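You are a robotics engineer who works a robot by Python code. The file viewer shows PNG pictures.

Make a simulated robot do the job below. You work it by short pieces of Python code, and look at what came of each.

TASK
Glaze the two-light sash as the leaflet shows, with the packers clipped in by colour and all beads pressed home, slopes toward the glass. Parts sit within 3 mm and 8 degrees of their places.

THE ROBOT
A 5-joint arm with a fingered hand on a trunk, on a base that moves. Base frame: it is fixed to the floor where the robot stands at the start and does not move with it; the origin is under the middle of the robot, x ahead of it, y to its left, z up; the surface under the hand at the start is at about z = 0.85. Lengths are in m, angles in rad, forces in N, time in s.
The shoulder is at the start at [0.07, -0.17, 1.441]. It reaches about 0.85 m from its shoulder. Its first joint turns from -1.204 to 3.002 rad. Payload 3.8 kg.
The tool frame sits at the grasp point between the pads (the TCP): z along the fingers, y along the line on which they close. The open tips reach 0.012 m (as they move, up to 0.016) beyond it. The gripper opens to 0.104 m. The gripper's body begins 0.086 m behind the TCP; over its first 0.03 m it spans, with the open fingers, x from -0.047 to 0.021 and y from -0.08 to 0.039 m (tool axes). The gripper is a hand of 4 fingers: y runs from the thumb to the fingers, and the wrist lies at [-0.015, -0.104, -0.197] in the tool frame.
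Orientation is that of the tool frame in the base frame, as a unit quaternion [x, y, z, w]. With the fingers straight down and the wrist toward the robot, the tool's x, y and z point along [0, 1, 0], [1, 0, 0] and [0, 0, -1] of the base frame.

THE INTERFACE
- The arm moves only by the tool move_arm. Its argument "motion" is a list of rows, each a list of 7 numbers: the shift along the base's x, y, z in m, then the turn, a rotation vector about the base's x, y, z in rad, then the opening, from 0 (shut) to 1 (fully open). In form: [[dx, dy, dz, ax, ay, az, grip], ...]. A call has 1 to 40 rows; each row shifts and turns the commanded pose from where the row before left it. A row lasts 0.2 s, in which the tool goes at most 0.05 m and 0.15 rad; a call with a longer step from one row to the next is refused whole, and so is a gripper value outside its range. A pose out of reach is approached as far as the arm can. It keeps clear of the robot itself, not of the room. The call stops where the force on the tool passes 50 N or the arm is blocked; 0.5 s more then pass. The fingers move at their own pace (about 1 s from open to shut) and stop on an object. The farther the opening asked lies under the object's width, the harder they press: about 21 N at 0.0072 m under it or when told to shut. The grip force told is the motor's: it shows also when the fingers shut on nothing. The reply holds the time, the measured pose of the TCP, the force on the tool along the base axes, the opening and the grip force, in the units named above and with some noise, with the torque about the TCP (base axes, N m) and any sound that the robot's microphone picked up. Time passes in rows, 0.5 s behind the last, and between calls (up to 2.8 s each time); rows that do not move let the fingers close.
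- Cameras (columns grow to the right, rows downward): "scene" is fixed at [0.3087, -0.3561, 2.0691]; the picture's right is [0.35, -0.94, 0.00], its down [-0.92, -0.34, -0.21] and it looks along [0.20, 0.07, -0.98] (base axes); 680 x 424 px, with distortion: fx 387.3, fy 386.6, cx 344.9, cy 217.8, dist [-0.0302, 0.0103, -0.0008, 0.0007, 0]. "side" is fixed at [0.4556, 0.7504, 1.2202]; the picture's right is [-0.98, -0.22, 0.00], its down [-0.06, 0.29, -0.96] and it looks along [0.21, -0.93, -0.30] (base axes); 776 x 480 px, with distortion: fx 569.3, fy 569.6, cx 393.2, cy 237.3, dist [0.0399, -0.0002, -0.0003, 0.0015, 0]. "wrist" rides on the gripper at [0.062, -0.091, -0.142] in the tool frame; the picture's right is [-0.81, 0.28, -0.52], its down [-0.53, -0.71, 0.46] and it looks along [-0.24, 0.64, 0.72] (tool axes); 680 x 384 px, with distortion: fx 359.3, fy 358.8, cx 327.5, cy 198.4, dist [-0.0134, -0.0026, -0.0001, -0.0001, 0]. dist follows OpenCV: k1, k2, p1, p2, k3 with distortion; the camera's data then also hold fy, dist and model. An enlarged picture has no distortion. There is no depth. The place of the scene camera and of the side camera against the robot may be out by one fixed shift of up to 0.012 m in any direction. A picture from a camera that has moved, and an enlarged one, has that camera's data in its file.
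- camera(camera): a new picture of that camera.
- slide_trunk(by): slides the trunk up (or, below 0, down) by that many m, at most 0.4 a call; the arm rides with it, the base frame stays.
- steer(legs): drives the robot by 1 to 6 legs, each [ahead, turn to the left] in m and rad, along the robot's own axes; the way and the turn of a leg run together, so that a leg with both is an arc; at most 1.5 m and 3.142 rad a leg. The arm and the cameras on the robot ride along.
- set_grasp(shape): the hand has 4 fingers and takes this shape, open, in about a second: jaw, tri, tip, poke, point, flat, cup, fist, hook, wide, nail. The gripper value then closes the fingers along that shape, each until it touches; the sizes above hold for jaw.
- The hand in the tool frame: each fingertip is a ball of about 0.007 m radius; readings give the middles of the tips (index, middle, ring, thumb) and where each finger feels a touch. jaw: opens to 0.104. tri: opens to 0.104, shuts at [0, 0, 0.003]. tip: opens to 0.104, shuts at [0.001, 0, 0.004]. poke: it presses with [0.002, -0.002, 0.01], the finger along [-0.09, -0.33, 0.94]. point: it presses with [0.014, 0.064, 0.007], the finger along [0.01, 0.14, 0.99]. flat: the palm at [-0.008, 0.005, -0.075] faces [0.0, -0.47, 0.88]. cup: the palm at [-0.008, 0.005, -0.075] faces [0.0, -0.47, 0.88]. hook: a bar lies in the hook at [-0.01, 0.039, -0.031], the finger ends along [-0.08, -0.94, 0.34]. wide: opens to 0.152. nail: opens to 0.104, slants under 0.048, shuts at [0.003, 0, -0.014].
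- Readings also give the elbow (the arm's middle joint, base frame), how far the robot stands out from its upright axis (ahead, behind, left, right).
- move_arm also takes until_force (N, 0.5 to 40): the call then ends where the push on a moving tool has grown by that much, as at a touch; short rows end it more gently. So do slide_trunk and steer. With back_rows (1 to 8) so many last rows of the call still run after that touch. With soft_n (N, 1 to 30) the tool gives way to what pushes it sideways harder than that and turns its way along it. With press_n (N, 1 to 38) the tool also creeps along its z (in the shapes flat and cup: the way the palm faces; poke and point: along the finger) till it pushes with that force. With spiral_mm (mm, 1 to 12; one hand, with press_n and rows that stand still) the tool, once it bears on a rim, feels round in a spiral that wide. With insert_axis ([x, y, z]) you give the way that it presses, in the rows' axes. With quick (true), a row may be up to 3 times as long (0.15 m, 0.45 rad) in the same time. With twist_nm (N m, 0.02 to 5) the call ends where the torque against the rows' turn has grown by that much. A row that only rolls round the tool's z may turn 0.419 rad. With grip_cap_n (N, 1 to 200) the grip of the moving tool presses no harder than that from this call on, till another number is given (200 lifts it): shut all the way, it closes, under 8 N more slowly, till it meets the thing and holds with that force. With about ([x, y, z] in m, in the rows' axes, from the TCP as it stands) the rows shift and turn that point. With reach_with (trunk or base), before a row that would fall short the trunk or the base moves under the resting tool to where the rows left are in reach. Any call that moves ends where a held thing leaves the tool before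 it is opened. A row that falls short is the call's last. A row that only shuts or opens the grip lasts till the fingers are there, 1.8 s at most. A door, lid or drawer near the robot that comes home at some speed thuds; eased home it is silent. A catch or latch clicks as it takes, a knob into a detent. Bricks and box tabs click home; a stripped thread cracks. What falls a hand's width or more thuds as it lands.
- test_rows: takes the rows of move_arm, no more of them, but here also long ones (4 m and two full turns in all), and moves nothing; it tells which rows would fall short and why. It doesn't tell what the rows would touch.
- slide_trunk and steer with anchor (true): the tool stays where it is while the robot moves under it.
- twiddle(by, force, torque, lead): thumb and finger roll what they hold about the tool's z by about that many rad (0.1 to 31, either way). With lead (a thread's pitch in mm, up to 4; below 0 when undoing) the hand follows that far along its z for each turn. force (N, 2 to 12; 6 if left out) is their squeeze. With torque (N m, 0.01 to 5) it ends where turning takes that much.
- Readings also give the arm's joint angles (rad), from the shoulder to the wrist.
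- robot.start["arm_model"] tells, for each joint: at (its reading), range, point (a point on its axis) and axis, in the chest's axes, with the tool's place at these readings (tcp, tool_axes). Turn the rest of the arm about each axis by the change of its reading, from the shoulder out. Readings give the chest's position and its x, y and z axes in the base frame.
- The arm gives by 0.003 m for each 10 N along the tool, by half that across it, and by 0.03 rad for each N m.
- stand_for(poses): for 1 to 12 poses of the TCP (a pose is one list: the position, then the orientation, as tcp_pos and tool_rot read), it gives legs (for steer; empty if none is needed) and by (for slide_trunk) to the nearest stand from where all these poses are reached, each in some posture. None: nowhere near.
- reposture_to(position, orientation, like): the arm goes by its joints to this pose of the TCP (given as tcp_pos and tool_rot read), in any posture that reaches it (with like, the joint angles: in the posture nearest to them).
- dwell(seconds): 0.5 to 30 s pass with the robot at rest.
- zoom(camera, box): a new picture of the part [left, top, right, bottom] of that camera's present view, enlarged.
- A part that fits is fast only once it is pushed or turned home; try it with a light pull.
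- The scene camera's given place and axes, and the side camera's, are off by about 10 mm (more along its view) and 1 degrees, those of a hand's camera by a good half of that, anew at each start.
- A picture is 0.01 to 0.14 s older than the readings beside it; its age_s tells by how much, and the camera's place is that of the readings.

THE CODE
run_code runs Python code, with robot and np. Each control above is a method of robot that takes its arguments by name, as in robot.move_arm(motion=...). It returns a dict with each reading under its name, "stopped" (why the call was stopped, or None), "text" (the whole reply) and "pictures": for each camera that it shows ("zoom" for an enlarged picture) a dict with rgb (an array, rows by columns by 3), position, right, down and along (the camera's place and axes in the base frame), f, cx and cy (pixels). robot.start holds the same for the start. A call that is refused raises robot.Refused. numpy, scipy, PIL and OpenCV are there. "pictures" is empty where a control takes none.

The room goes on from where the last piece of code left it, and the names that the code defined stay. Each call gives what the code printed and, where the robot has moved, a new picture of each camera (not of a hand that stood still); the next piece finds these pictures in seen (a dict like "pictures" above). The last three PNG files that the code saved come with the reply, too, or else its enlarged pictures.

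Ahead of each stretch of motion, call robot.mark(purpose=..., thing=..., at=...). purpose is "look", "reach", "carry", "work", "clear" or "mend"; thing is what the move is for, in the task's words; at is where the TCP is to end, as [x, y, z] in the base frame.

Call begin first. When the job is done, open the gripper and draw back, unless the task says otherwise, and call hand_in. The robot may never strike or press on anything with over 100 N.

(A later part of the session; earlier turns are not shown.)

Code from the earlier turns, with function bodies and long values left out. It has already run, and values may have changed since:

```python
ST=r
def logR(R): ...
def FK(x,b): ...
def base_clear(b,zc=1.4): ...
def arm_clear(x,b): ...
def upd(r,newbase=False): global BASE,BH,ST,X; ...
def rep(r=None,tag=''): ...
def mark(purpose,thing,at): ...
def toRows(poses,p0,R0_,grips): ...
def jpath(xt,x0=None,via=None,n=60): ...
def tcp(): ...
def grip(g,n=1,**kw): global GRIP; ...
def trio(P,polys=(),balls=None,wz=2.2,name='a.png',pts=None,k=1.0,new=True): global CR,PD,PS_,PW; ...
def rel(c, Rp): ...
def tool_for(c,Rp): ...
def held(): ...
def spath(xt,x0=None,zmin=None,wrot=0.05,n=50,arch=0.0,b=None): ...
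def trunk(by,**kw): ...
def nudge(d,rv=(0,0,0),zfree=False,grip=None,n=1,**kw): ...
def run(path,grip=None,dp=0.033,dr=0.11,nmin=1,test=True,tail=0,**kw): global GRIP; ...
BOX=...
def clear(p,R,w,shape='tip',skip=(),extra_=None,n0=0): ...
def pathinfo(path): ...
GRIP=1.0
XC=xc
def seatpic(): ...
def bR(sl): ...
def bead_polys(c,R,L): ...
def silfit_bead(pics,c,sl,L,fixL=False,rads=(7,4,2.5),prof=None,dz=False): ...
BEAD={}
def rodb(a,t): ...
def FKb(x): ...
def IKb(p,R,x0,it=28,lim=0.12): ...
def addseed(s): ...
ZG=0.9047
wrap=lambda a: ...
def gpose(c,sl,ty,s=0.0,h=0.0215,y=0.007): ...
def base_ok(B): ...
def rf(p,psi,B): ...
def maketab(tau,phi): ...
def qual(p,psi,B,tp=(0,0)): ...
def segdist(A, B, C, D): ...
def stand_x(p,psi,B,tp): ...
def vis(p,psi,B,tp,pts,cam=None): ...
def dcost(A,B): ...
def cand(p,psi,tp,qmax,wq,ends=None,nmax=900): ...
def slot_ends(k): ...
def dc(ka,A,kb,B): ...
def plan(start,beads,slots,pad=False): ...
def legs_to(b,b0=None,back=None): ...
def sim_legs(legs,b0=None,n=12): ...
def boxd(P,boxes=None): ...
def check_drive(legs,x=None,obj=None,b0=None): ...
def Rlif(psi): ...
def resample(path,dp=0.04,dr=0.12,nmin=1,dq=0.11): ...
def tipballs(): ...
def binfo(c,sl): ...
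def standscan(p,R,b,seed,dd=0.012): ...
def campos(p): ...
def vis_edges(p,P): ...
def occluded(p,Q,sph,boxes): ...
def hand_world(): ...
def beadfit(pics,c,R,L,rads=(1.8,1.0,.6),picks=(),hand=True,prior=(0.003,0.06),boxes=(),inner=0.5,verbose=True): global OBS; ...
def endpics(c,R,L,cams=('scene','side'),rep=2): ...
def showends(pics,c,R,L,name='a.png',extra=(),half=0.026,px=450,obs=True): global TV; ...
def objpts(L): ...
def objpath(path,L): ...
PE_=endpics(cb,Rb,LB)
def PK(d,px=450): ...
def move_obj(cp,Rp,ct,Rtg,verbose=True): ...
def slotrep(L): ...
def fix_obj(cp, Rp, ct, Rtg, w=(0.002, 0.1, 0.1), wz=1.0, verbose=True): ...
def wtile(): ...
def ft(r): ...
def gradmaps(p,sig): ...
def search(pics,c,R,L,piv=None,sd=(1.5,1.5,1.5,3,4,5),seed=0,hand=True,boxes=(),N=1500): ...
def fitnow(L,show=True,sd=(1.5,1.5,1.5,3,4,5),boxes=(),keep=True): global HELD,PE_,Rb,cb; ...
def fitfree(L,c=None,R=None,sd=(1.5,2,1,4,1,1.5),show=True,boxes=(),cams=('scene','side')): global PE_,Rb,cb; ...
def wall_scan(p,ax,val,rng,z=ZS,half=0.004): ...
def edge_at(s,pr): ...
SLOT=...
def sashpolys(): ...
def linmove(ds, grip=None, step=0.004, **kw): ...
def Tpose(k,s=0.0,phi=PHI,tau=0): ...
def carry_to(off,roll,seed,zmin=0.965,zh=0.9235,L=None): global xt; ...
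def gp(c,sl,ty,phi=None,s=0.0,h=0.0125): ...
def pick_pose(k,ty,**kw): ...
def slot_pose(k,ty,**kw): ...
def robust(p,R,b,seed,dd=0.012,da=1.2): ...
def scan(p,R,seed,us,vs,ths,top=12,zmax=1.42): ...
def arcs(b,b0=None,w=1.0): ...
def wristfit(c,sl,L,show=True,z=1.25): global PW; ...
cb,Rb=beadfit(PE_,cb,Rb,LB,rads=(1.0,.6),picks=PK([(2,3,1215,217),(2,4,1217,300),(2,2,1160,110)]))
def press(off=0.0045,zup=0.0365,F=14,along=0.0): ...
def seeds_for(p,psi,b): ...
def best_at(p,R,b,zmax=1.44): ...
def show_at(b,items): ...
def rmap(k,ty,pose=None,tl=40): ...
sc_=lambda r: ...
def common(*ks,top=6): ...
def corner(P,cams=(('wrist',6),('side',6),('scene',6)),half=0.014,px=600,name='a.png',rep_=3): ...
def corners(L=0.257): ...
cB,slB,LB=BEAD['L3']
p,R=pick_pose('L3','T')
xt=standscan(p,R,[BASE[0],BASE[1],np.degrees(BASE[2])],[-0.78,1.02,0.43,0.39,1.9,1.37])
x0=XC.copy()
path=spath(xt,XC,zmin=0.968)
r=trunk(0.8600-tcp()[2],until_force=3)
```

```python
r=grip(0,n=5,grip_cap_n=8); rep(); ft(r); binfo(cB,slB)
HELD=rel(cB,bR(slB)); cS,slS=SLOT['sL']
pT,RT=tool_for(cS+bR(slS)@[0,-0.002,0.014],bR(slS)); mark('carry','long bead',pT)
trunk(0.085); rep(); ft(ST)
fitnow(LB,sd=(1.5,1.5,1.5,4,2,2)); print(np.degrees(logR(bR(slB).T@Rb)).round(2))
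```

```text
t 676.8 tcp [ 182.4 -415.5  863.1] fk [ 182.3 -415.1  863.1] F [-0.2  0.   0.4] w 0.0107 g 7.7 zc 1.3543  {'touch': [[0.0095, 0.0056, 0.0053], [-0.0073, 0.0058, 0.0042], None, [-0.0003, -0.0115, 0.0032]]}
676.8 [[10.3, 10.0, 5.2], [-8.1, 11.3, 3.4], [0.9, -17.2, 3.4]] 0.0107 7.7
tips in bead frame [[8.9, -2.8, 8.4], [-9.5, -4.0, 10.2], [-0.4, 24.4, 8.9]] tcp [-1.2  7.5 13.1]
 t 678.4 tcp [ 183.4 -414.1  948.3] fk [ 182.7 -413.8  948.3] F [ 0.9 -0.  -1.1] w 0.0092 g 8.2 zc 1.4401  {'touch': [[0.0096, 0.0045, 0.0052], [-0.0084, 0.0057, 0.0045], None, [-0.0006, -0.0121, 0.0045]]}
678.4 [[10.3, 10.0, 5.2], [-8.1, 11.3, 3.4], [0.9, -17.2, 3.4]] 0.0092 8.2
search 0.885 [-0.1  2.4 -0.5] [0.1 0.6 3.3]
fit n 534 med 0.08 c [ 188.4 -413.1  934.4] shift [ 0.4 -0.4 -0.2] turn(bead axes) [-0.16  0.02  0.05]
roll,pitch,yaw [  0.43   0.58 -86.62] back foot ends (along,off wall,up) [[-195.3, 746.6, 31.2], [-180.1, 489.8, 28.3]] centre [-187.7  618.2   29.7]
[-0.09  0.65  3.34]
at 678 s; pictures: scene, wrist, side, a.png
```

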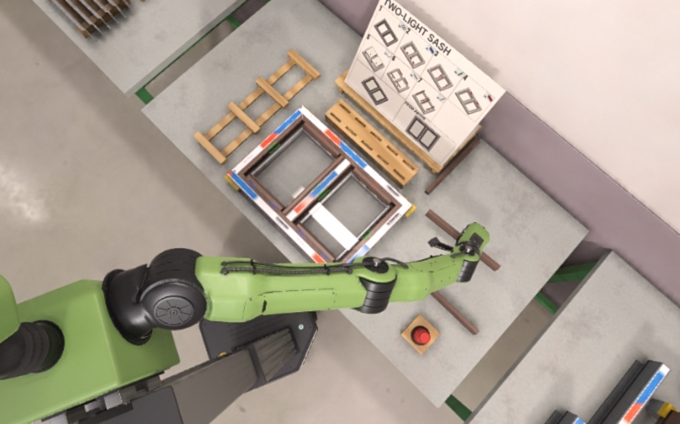

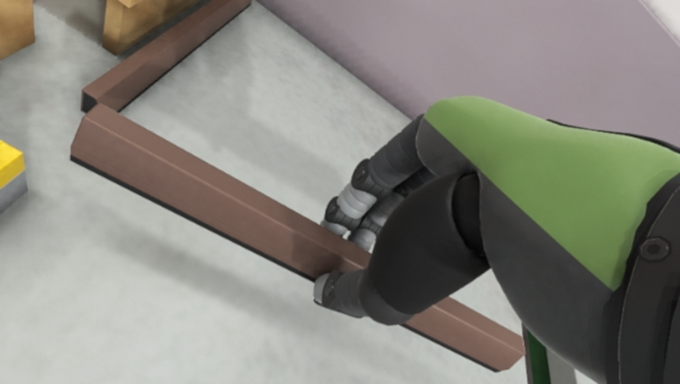

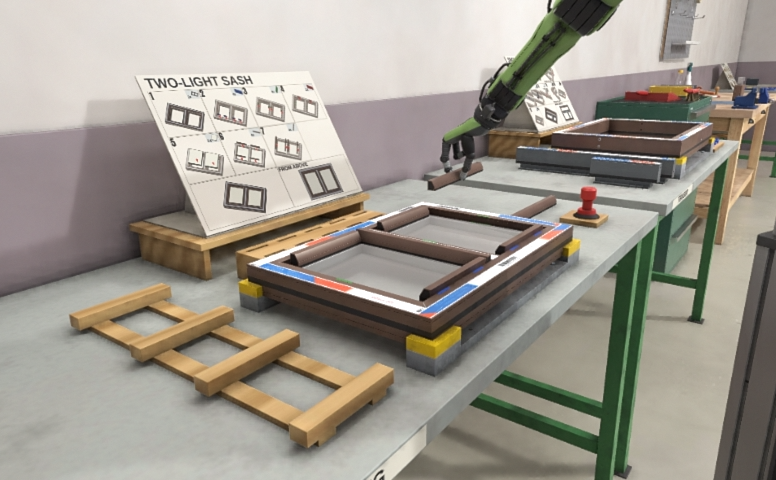

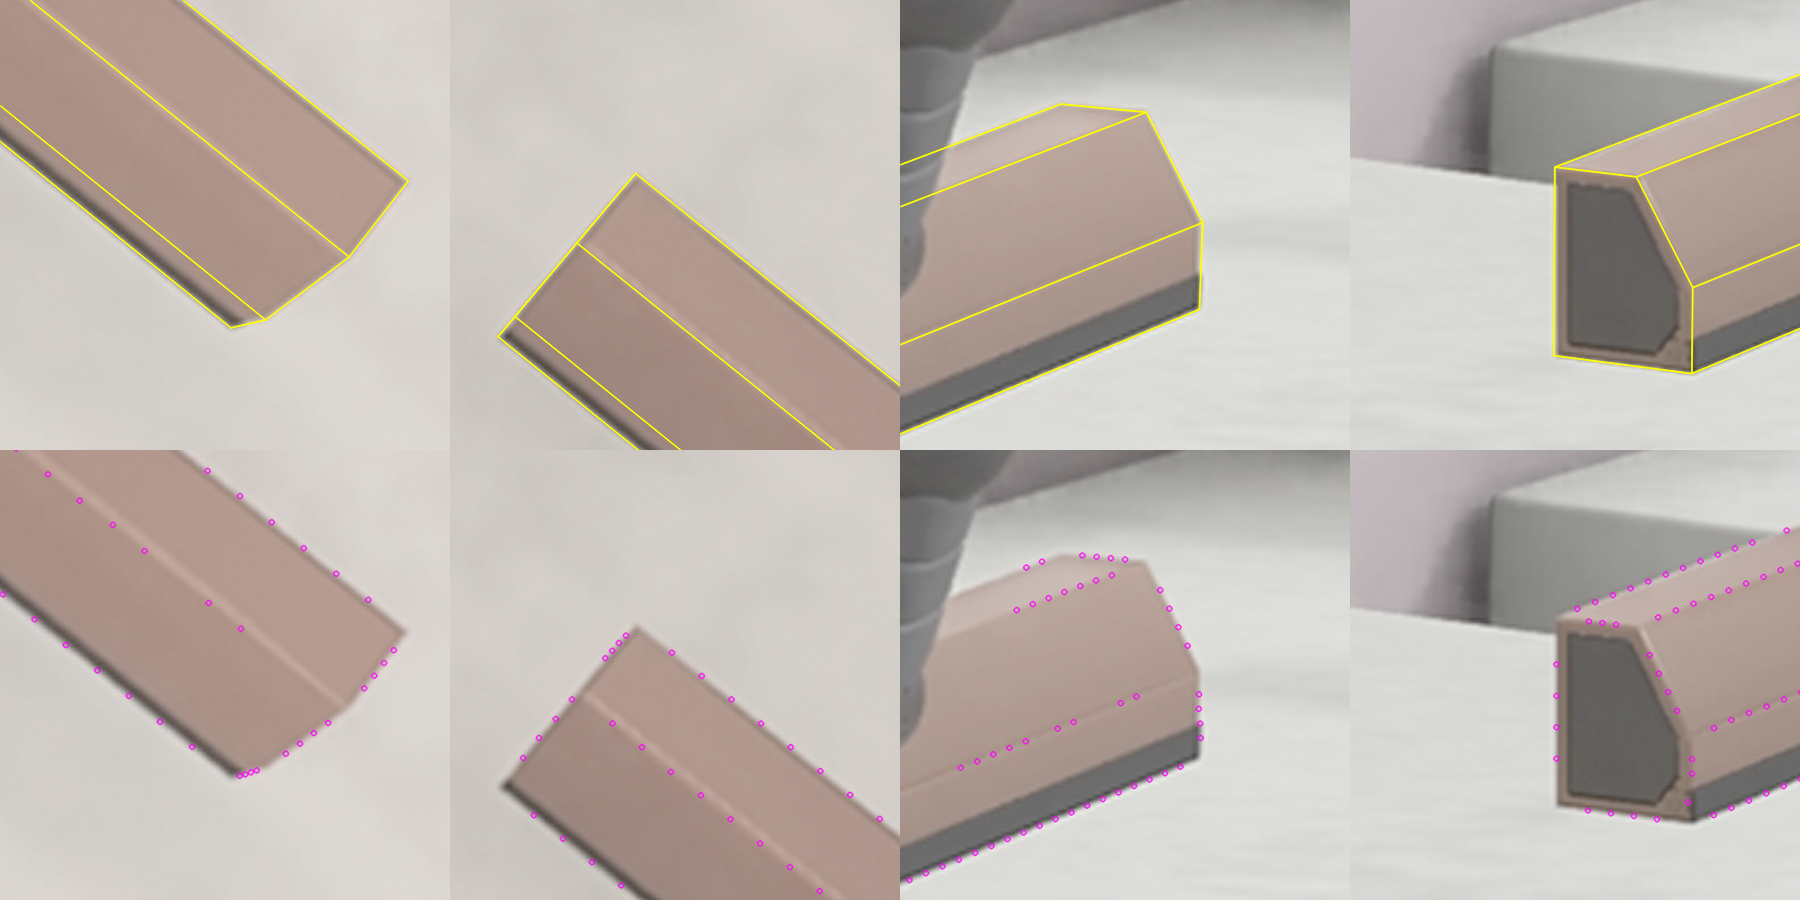

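```python
pT,RT=tool_for(cS+bR(slS)@[0,-0.002,0.027],bR(slS)); xt=standscan(pT,RT,[BASE[0],BASE[1],np.degrees(BASE[2])],[-0.8,2.01,1.82,0.03,1.69,1.26])
path=spath(xt,XC,zmin=0.95,arch=0.01); print(pathinfo(path),objpath(path,LB),len(resample(path,0.033,0.085,1))); print(np.array([np.r_[FK(x,BASE)[0],np.degrees(np.arccos(-FK(x,BASE)[1][2,2])),objpath([x],LB)] for x in path[::4]]).round(3))
xe=np.r_[xt[:5],xt[5]-0.02]; print(arm_clear(xe,BASE),FK(xe,BASE)[3].round(3),base_clear(BASE,xe[5]))
```

```text
[-0.538 -0.084 66.116] [-0.8   2.03  1.83 -0.    1.77  1.27] [(1.27, 1.1), (1.271, 1.1), (1.267, 1.1), (1.282, 1.0), (1.256, 1.1)]
{'zmin': 0.948, 'zmax': 1.115, 'end': [1.4, 201.7, 1115.5], 'clear': 0.118, 'tilt': 11.2, 'jump': 0.056} [0.919 0.007] 24
[[ 0.183 -0.414  0.948  2.508  0.933  0.048]
 [ 0.176 -0.369  0.95   3.361  0.931  0.022]
 [ 0.171 -0.319  0.952  7.125  0.928  0.022]
 [ 0.164 -0.266  0.953  9.731  0.925  0.024]
 [ 0.153 -0.212  0.951 11.055  0.921  0.016]
 [ 0.138 -0.157  0.95  11.114  0.919  0.01 ]
 [ 0.12  -0.103  0.951 10.032  0.922  0.009]
 [ 0.1   -0.049  0.958  8.051  0.931  0.017]
 [ 0.078  0.003  0.972  5.548  0.948  0.025]
 [ 0.057  0.053  0.994  3.226  0.974  0.049]
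 [ 0.038  0.1    1.024  2.739  1.008  0.082]
 [ 0.021  0.146  1.061  3.698  1.047  0.119]
 [ 0.006  0.191  1.104  3.215  1.089  0.162]]
0.1327734858846999 [[-0.418 -0.061  1.25 ]
 [-0.355 -0.089  1.25 ]
 [-0.024 -0.095  1.333]
 [ 0.012  0.088  1.118]
 [ 0.014  0.123  1.075]] 0.17963244041830642
at 678 s; pictures: none, as the robot has not moved
```

```python
for zm,ar in((0.975,0.03),(0.985,0.05),(1.0,0.08)):
    path=spath(xt,XC,zmin=zm,arch=ar); print(zm,pathinfo(path),objpath(path,LB),objpath(path[8:],LB),len(resample(path,0.033,0.085,1)))
path=spath(xt,XC,zmin=0.985,arch=0.05); print(np.array([np.r_[FK(x,BASE)[0],np.degrees(np.arccos(-FK(x,BASE)[1][2,2])),objpath([x],LB)] for x in path[::4]]).round(3))
```

```text
0.975 {'zmin': 0.948, 'zmax': 1.115, 'end': [1.4, 201.7, 1115.5], 'clear': 0.124, 'tilt': 16.6, 'jump': 0.044} [0.931 0.03 ] [0.931 0.03 ] 25
0.985 {'zmin': 0.948, 'zmax': 1.115, 'end': [1.4, 201.7, 1115.5], 'clear': 0.127, 'tilt': 18.4, 'jump': 0.047} [0.933 0.038] [0.937 0.038] 25
1.0 {'zmin': 0.948, 'zmax': 1.115, 'end': [1.4, 201.7, 1115.5], 'clear': 0.133, 'tilt': 20.7, 'jump': 0.064} [0.933 0.048] [0.946 0.048] 25
[[ 0.183 -0.414  0.948  2.508  0.933  0.048]
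 [ 0.191 -0.377  0.986  4.525  0.966  0.06 ]
 [ 0.185 -0.326  0.998 10.89   0.968  0.074]
 [ 0.173 -0.273  0.998 15.561  0.959  0.071]
 [ 0.16  -0.218  0.993 17.991  0.947  0.059]
 [ 0.147 -0.161  0.987 18.319  0.939  0.043]
 [ 0.132 -0.103  0.984 16.978  0.937  0.039]
 [ 0.115 -0.045  0.986 14.492  0.943  0.04 ]
 [ 0.094  0.009  0.995 11.381  0.957  0.044]
 [ 0.07   0.058  1.009  8.132  0.979  0.059]
 [ 0.044  0.103  1.031  5.192  1.007  0.084]
 [ 0.021  0.146  1.06   3.021  1.042  0.115]
 [ 0.004  0.19   1.102  2.452  1.087  0.159]]
at 678 s; pictures: none, as the robot has not moved
```

```python
path=spath(xt,XC,zmin=0.975,arch=0.03)
run(path,dr=0.085); rep(); ft(ST)
trunk(ZG+0.033-held()[0][2]); rep()
fitnow(LB,sd=(1.5,2,1.5,3,1,2))
```

```text
band -3.0..-0.5 mm
   >> out of reach, approached as far as the arm can: row 17 (row 17: the arm can't take that pose from this posture; short by 0.021 m and 0.035 rad)
 t 682.4 tcp [ 87.    3.  983.8] fk [ 86.9   3.8 984.2] F [ 0.1  0.  -0.6] w 0.0107 g 7.7 zc 1.4411  {'touch': [[0.0087, 0.0052, 0.0047], [-0.0087, 0.0066, 0.0031], None, [0.0011, -0.0115, 0.0024]]}
Traceback (most recent call last):
  File "code345", line 2, in <module>
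    run(path,dr=0.085); rep(); ft(ST)
    ~~~^^^^^^^^^^^^^^^
  File "code57", line 20, in run
    if 'out of reach' in r['text']: rep(); raise Exception('fell short')
                                           ^^^^^^^^^^^^^^^^^^^^^^^^^^^^^
Exception: fell short
at 682 s; pictures: scene, wrist, side
```

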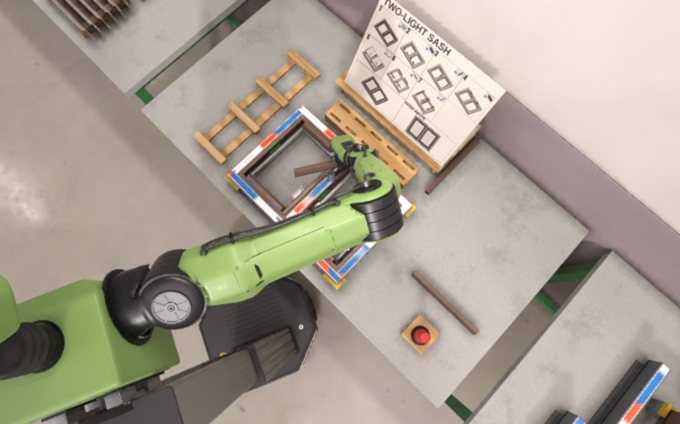

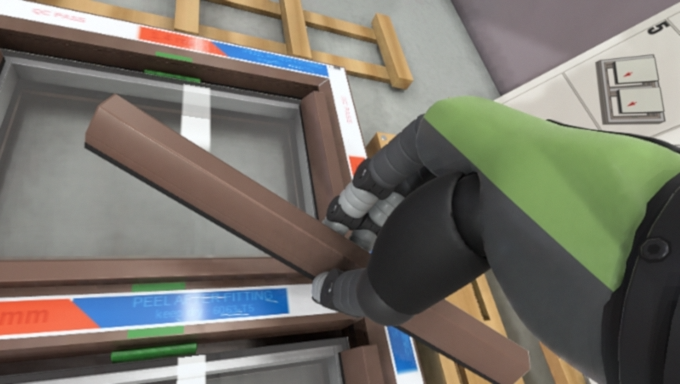

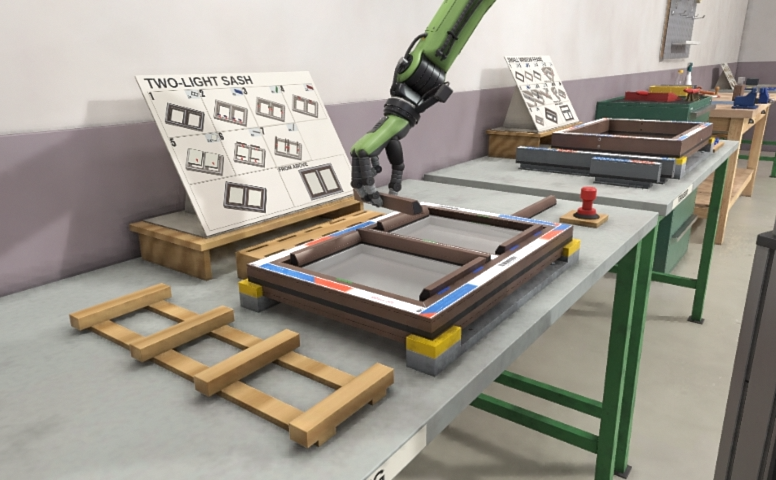

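```python
def band(path,dp=0.033,dr=0.085):
    xs=resample(path,dp,dr,1); rows=toRows([FK(x,BASE)[:2] for x in xs],*FK(path[0],BASE)[:2],[GRIP]*len(xs)); o=''
    for k in range(-12,13):
        rr=[list(r) for r in rows]; rr[0][2]+=k*0.0005; o+='#' if robot.test_rows(motion=rr)['text'].startswith('every') else '.'
    print(len(rows),o[:12],o[12],o[13:])
p1=spath(xt,XC,zmin=0.975); p2=jpath(xt,XC)
for pp in (p1,p2): print(pathinfo(pp),objpath(pp,LB)); band(pp); band(pp,0.022,0.06)
```

```text
{'zmin': 0.984, 'zmax': 1.117, 'end': [1.4, 201.7, 1117.1], 'clear': 0.196, 'tilt': 9.3, 'jump': 0.014} [0.951 0.035]
9 ...#######.. . ............
13 ...#######.. . ............
{'zmin': 0.984, 'zmax': 1.117, 'end': [1.4, 201.7, 1117.1], 'clear': 0.196, 'tilt': 9.3, 'jump': 0.008} [0.951 0.035]
10 ...########. . ............
13 ...#######.. . ............
at 682 s; pictures: scene, wrist, side
```

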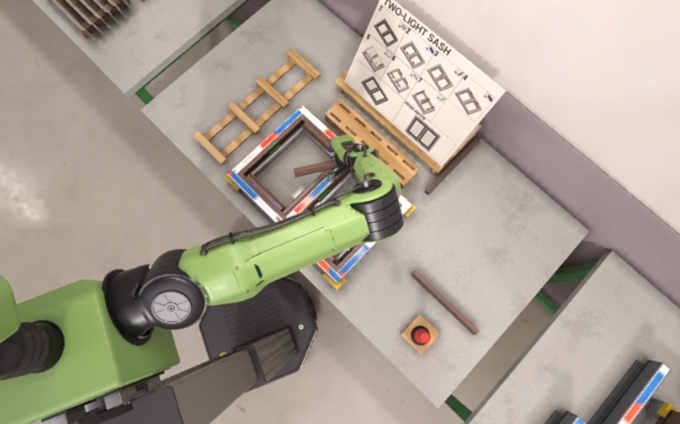

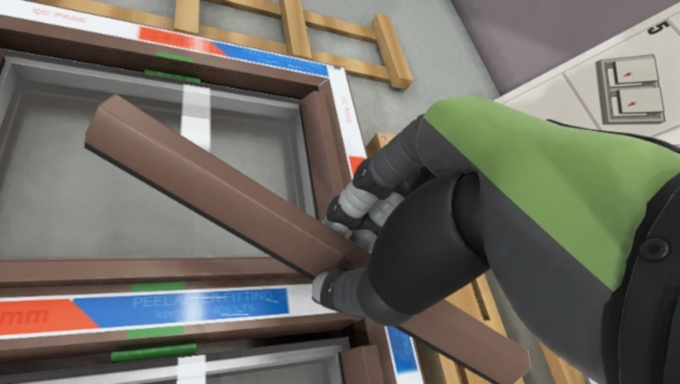

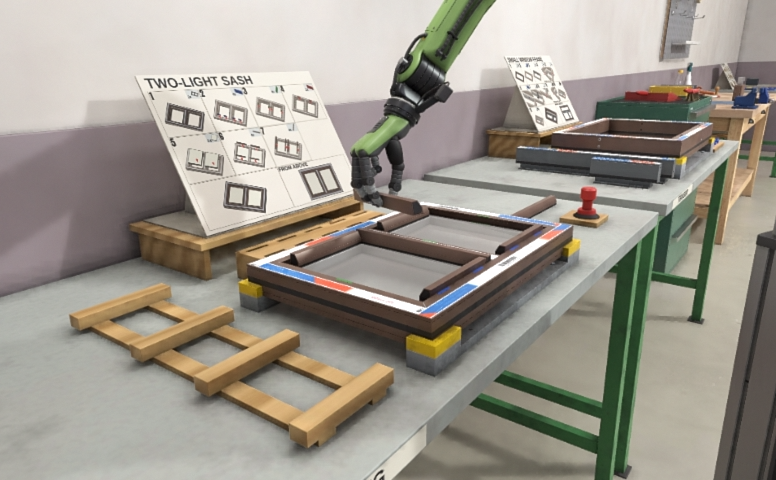

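```python
run(p2,dr=0.085); rep(); ft(ST)
trunk(ZG+0.033-held()[0][2]); rep()
fitnow(LB,sd=(1.5,2,1.5,3,1,2))
```

```text
band -4.5..-1.0 mm
   >> out of reach, approached as far as the arm can: row 9 (row 9: the arm can't take that pose from this posture; short by 0.029 m and 0.052 rad)
 t 684.7 tcp [  23.2  176.  1092.7] fk [  22.4  176.5 1093.2] F [-0.6  0.1  0. ] w 0.0096 g 8.0 zc 1.4396  {'touch': [[0.0089, 0.0056, 0.0053], [-0.0099, 0.0065, 0.0042], None, [-0.0013, -0.0112, 0.0039]]}
Traceback (most recent call last):
  File "code348", line 1, in <module>
    run(p2,dr=0.085); rep(); ft(ST)
    ~~~^^^^^^^^^^^^^
  File "code57", line 20, in run
    if 'out of reach' in r['text']: rep(); raise Exception('fell short')
                                           ^^^^^^^^^^^^^^^^^^^^^^^^^^^^^
Exception: fell short
at 685 s; pictures: scene, wrist, side
```

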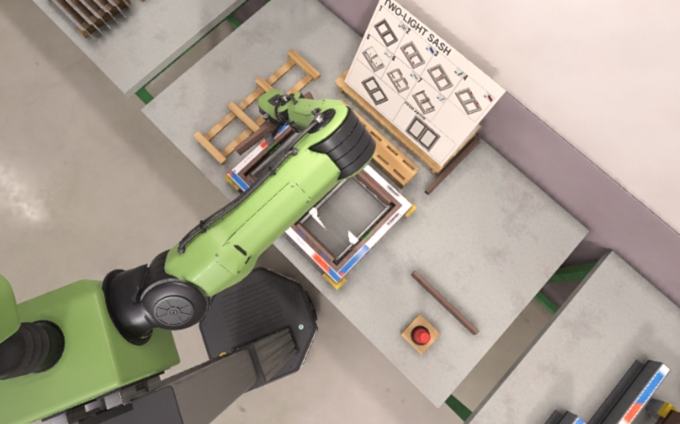

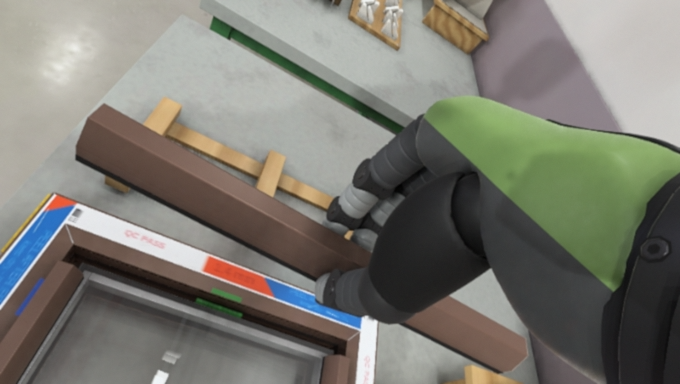

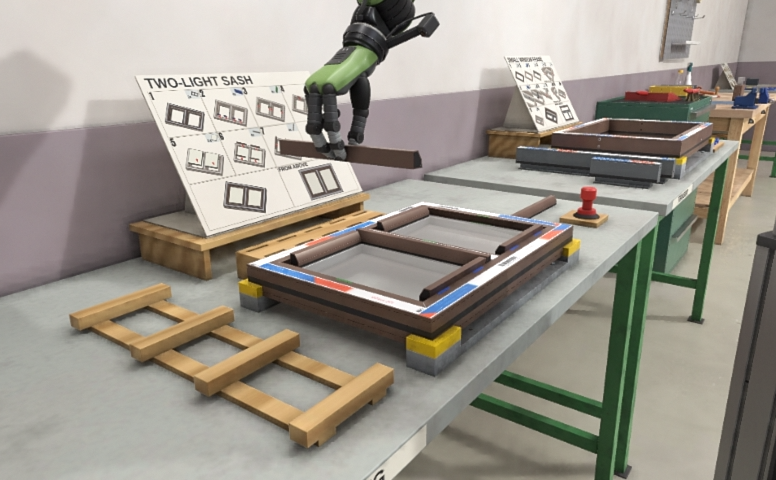

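```python
fitnow(LB,sd=(1.5,2,1.5,3,1,2),show=False); print(X.round(3))
pT,RT=tool_for(cS+bR(slS)@[0,-0.002,0.027],bR(slS)); xt=standscan(pT,RT,[BASE[0],BASE[1],np.degrees(BASE[2])],xt)
p2=jpath(xt,XC); print(pathinfo(p2),objpath(p2,LB)); band(p2); band(p2,0.015,0.04)
```

```text
search 0.86 [-0.2 -1.9  0.9] [-0.2  0.6 -0.8]
fit n 260 med 0.04 c [  22.5  183.8 1080.1] shift [-0.1  0.2  0. ] turn(bead axes) [-0.67  0.06  0.06]
roll,pitch,yaw [-1.15 -1.56 -4.87] back foot ends (along,off wall,up) [[-149.9, 32.2, 171.8], [106.3, 10.4, 179.0]] centre [-21.8  21.3 175.4]
[-0.824  1.929  1.768  0.037  1.749  1.44 ]
[-0.538 -0.084 66.116] [-0.81  2.04  1.82  0.03  1.78  1.27] [(1.271, 1.1), (1.273, 1.1), (1.268, 1.1), (1.283, 1.0), (1.258, 1.1)]
{'zmin': 1.093, 'zmax': 1.113, 'end': [1.3, 199.8, 1113.4], 'clear': 0.299, 'tilt': 4.0, 'jump': 0.002} [1.077 0.15 ]
3 .........### # ########....
4 .........### # ########....
at 685 s; pictures: scene, wrist, side, 2974_zoom.png, 2975_zoom.png, 2976_zoom.png
```

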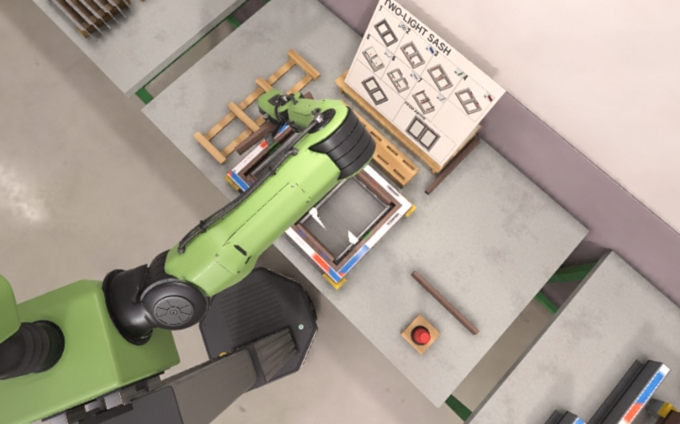

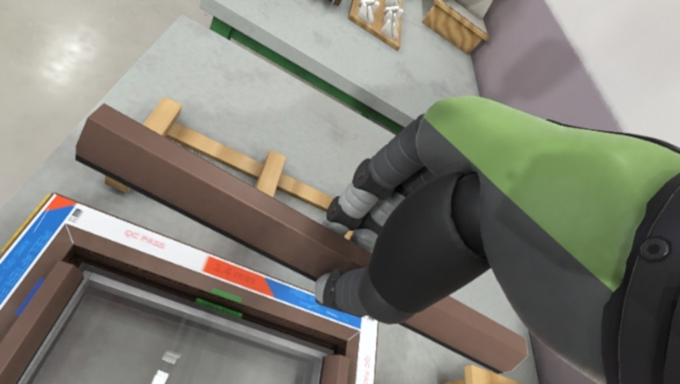

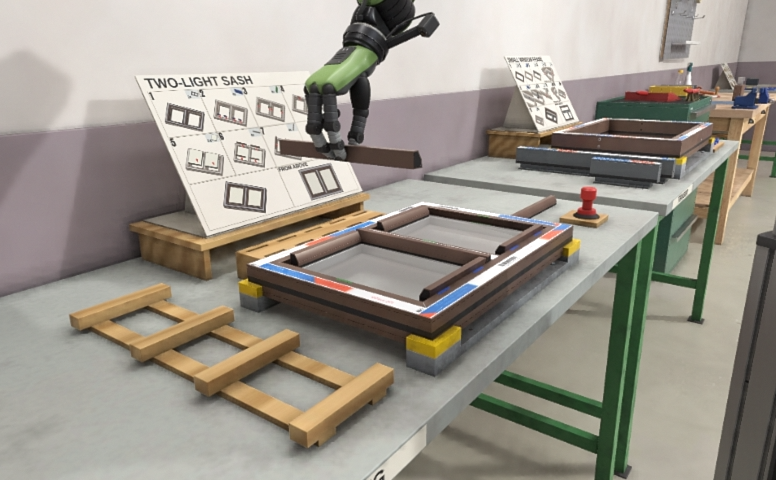

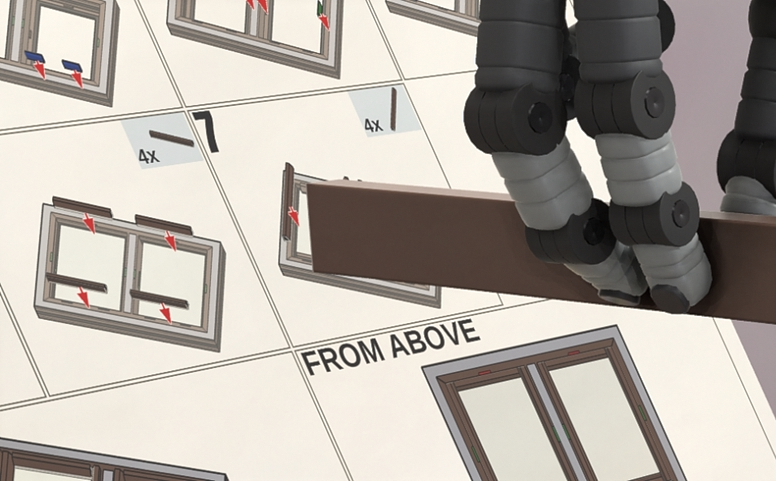

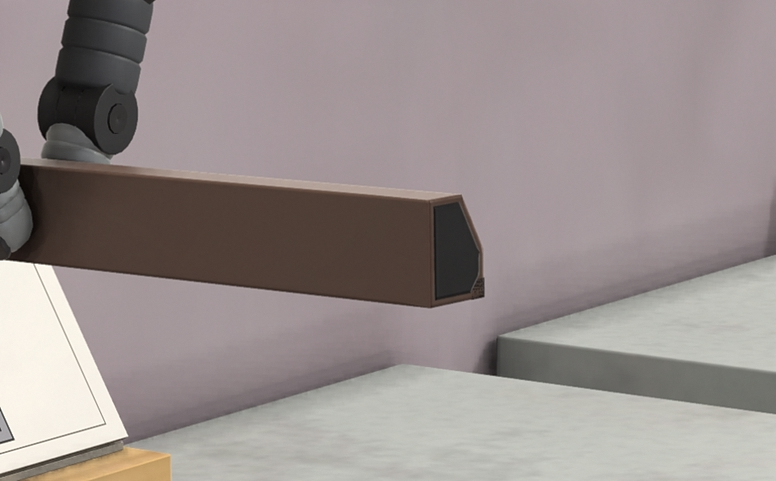

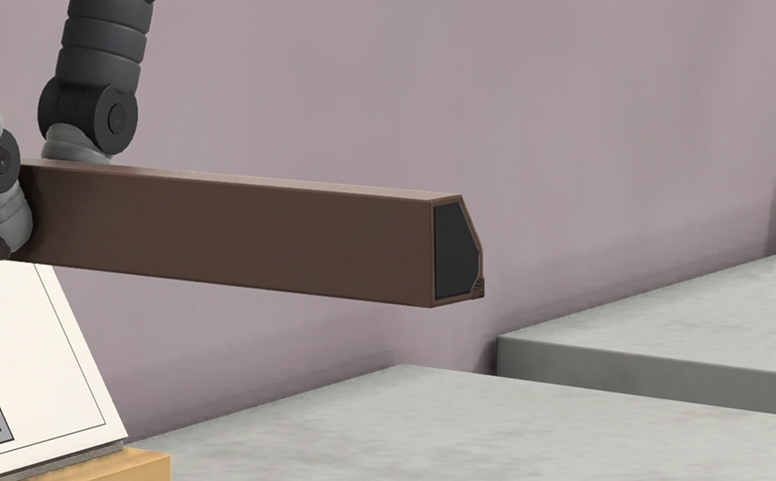

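```python
run(p2,dr=0.085); rep(); ft(ST)
trunk(ZG+0.031-held()[0][2]); rep()
fitnow(LB,sd=(1.5,2,1.5,3,1,1.5))
```

```text
band -1.5..4.0 mm
 t 685.7 tcp [   5.5  198.7 1114.9] fk [   4.5  199.5 1114.3] F [0.  0.4 0.2] w 0.0097 g 7.9 zc 1.4407  {'touch': [[0.0086, 0.0057, 0.0052], [-0.0103, 0.0074, 0.0037], None, [-0.0003, -0.0108, 0.004]]}
685.7 [[9.8, 10.3, 5.3], [-8.7, 12.5, 4.4], [-1.0, -17.0, 2.7]] 0.0097 7.9
 t 688.0 tcp [  5.1 199.6 948.2] fk [  5.  199.8 948.6] F [-0.6 -0.4 -0.6] w 0.0102 g 8.2 zc 1.2747  {'touch': [[0.0092, 0.0058, 0.0053], [-0.0085, 0.0066, 0.0029], None, [0.0005, -0.011, 0.0034]]}
search 0.814 [ 0.1 -0.3 -0.8] [ 0.5  0.3 -1.8]
fit n 252 med 0.08 c [  4.9 207.6 934.8] shift [0.2 0.5 0.3] turn(bead axes) [-0.37 -0.04  0.08]
roll,pitch,yaw [ 0.3   0.37 -1.94] back foot ends (along,off wall,up) [[-132.8, 1.8, 30.9], [124.3, -6.9, 29.2]] centre [-4.2 -2.5 30.1]
at 688 s; pictures: scene, wrist, side, a.png
```

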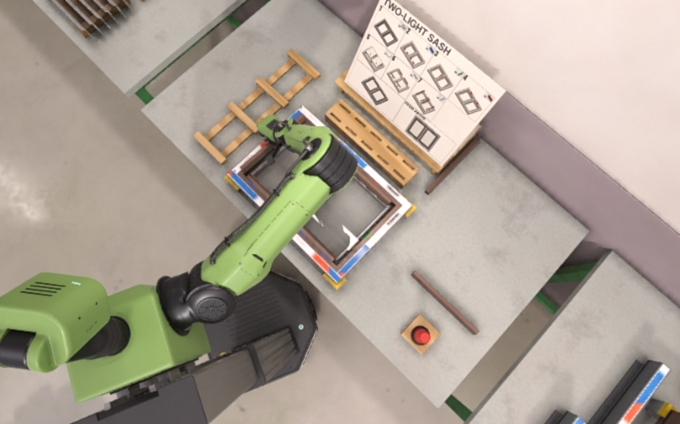

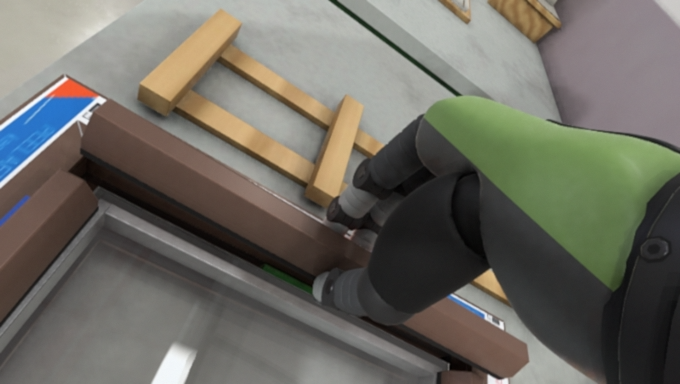

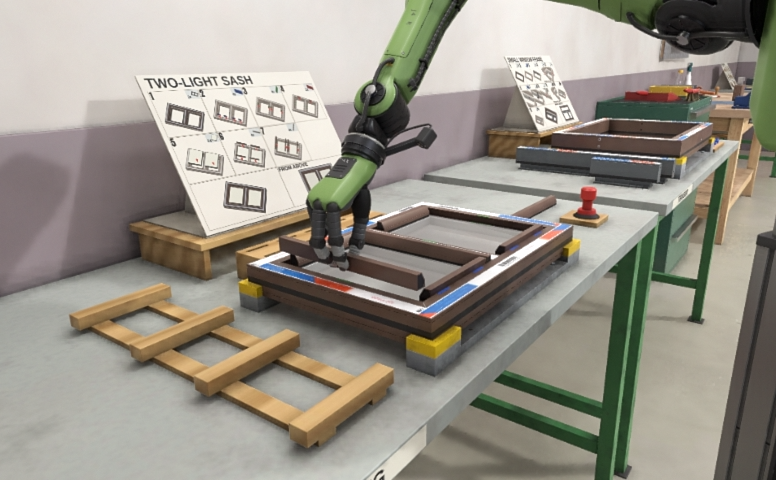

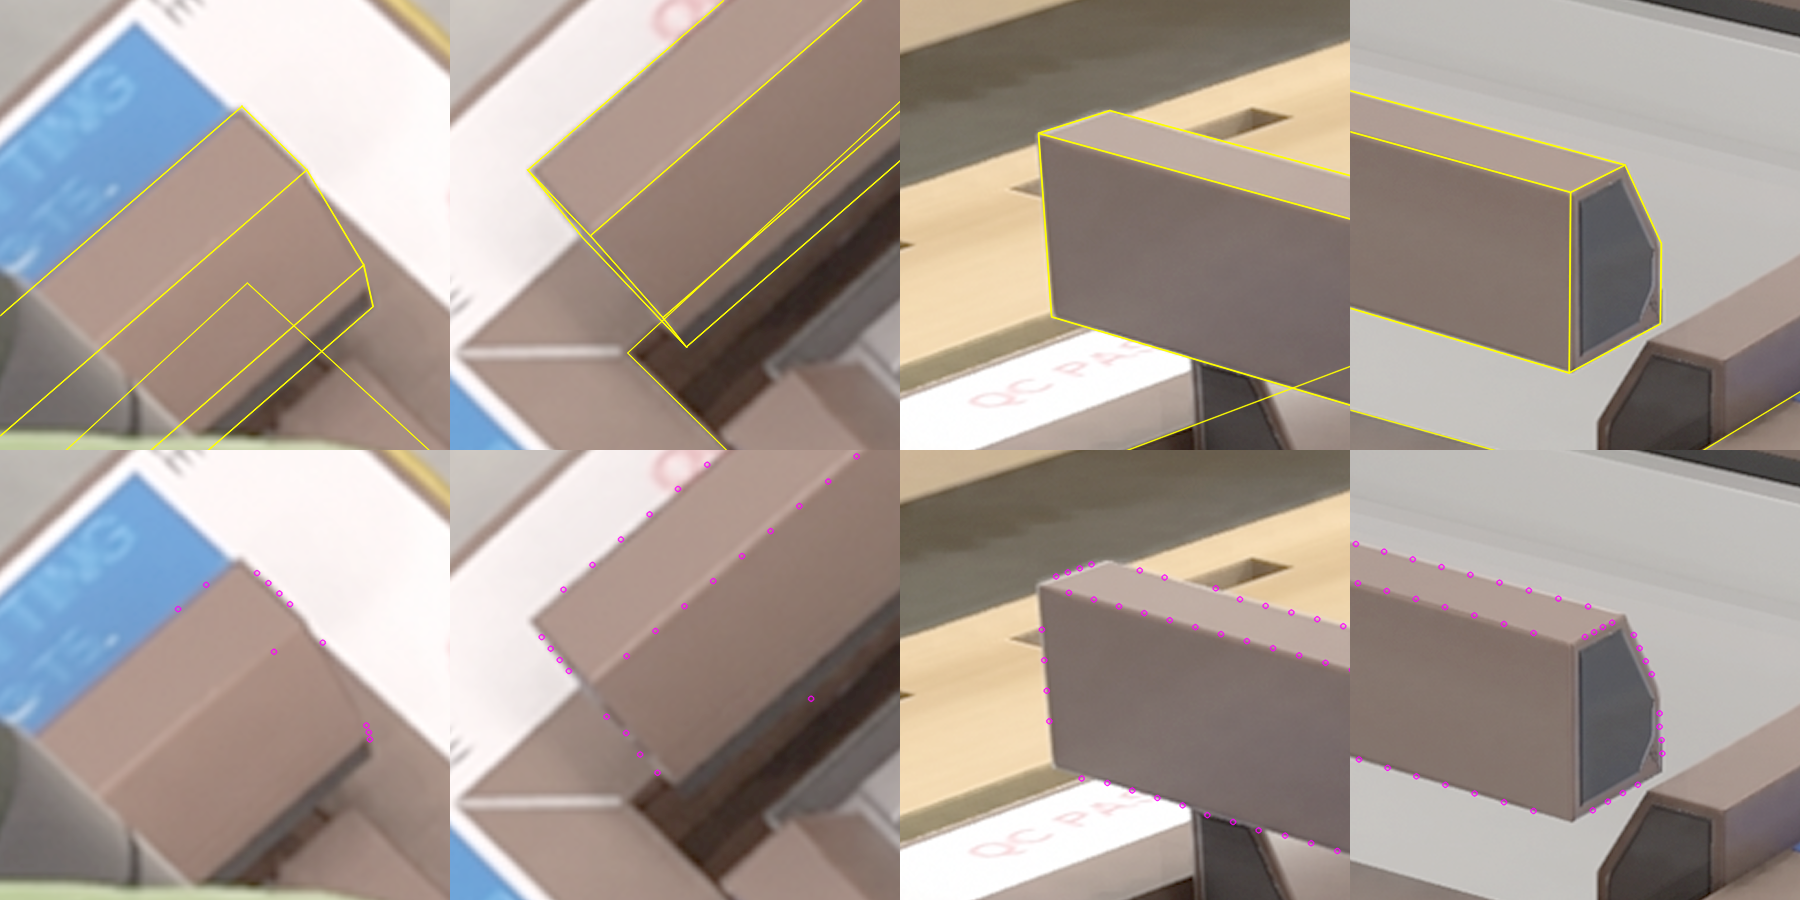

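```python
path=fix_obj(cb,Rb,cS+bR(slS)@[0,-0.0018,0.029],bR(slS),w=(0.03,0.1,0.1),wz=0.05)
path=fix_obj(cb,Rb,cS+bR(slS)@[0,-0.0018,0.029],bR(slS),w=(0.01,0.1,0.1),wz=0.1)
```

```text
q [-0.8   2.03  1.81  0.07  1.75] err [-0.  -0.   2.4] rot err [ 0.03  0.   -0.  ] tcp move [-3.9 -0.8  1.3] zmin 933.9
q [-0.81  2.05  1.8   0.07  1.76] err [-0.  -0.   1.3] rot err [ 0.72  0.01 -0.  ] tcp move [-3.9 -0.6  0.3] zmin 933.9
at 688 s; pictures: none, as the robot has not moved
```

```python
path=fix_obj(cb,Rb,cS+bR(slS)@[0,-0.0018,0.029],bR(slS),w=(0.03,0.1,0.1),wz=0.05)
run(path,nmin=2); rep()
fitnow(LB,sd=(1,1,1,2,.7,1))
```

```text
q [-0.8   2.03  1.81  0.07  1.75] err [-0.  -0.   2.4] rot err [ 0.03  0.   -0.  ] tcp move [-3.9 -0.8  1.3] zmin 933.9
 t 689.0 tcp [  0.4 199.6 949. ] fk [  1.4 198.1 948.9] F [ 0.   1.  -1.1] w 0.0115 g 8.2 zc 1.2744  {'touch': [[0.0086, 0.0051, 0.0034], [-0.0098, 0.0064, 0.0039], None, [-0.0001, -0.0126, 0.0037]]}
search 0.787 [0.3 0.4 0.1] [-3.1 -1.1  2.3]
fit n 245 med 0.08 c [  0.3 205.9 935.4] shift [ 0.7 -1.3 -0.5] turn(bead axes) [ 2.82 -0.01  0.04]
roll,pitch,yaw [-0.33 -1.14  2.26] back foot ends (along,off wall,up) [[-128.1, -5.9, 28.2], [128.9, 4.3, 33.3]] centre [ 0.4 -0.8 30.7]
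at 689 s; pictures: scene, wrist, side, a.png
```

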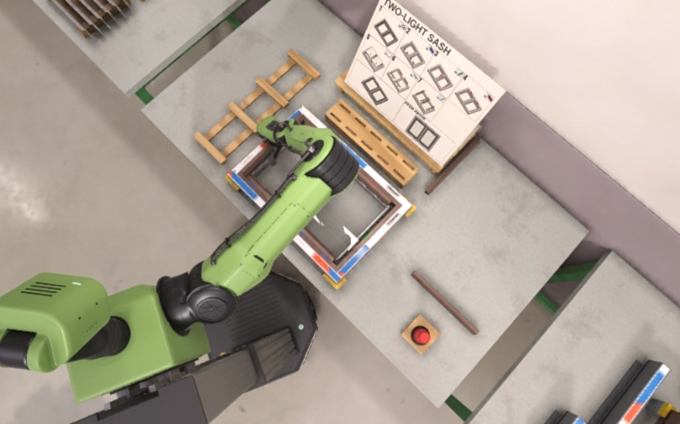

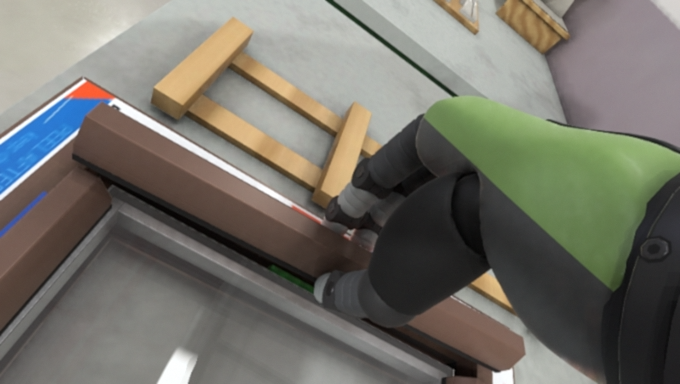

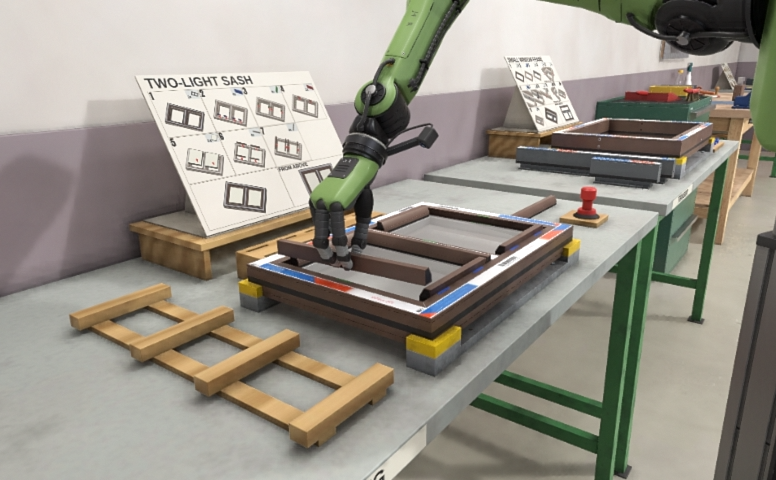

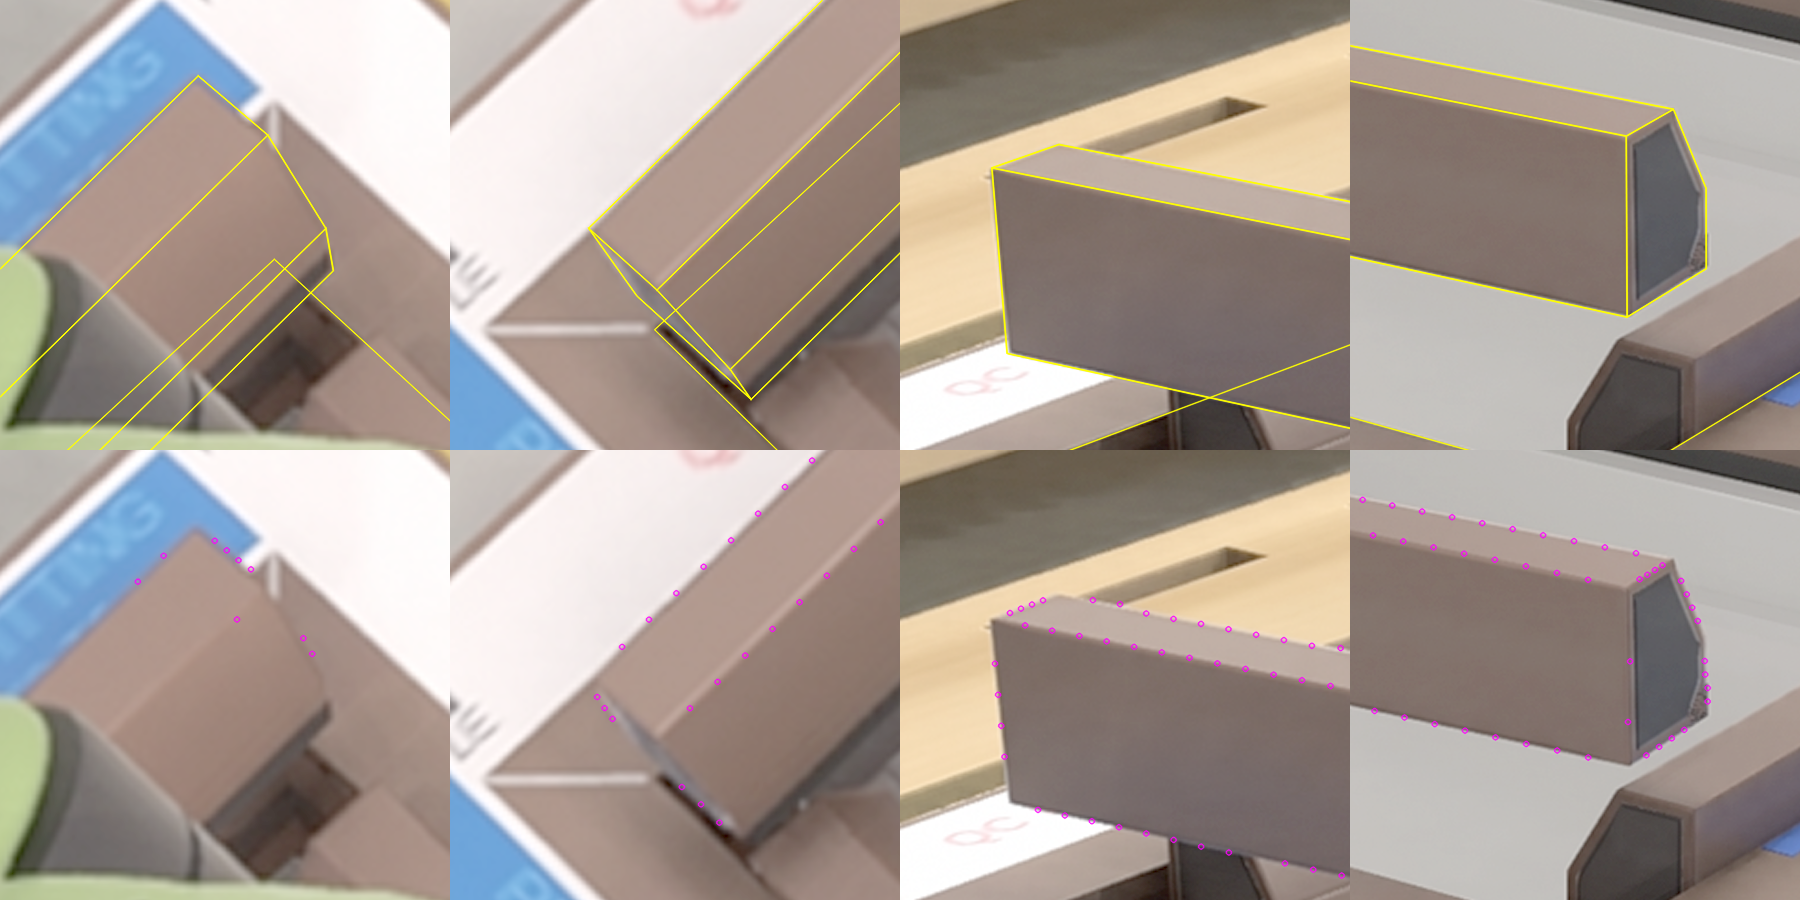

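```python
def watch(n=3,dt=0.5):
    for i in range(n):
        r=robot.dwell(seconds=dt); upd(r); ft(r); fitnow(LB,sd=(1,1,1,2,1,2),show=False,keep=True)
import io,contextlib
def quiet(f,*a,keep=('roll,','>>'),**k):
    b=io.StringIO()
    with contextlib.redirect_stdout(b): f(*a,**k)
    print('\n'.join(l for l in b.getvalue().split('\n') if l and not l.startswith(('search','fit n'))))
quiet(watch,3); showends(PE_,cb,Rb,LB,extra=sashpolys())
```

```text
689.5 [[10.6, 9.9, 3.7], [-8.7, 12.5, 4.4], [-0.5, -16.4, 3.5]] 0.0115 8.3
roll,pitch,yaw [ 0.32 -1.15  2.5 ] back foot ends (along,off wall,up) [[-128.1, -6.2, 28.3], [128.9, 5.0, 33.5]] centre [ 0.4 -0.6 30.9]
690.0 [[10.6, 9.9, 3.7], [-8.7, 12.5, 4.4], [-0.5, -16.4, 3.5]] 0.0115 8.2
roll,pitch,yaw [ 0.3  -1.15  2.49] back foot ends (along,off wall,up) [[-128.1, -6.1, 28.2], [128.8, 5.0, 33.4]] centre [ 0.4 -0.6 30.8]
690.5 [[10.6, 9.9, 3.7], [-8.7, 12.5, 4.4], [-0.5, -16.4, 3.5]] 0.0115 8.0
roll,pitch,yaw [ 0.29 -1.15  2.5 ] back foot ends (along,off wall,up) [[-128.1, -6.2, 28.2], [128.9, 5.0, 33.4]] centre [ 0.4 -0.6 30.8]
at 690 s; pictures: scene, wrist, side, a.png
```

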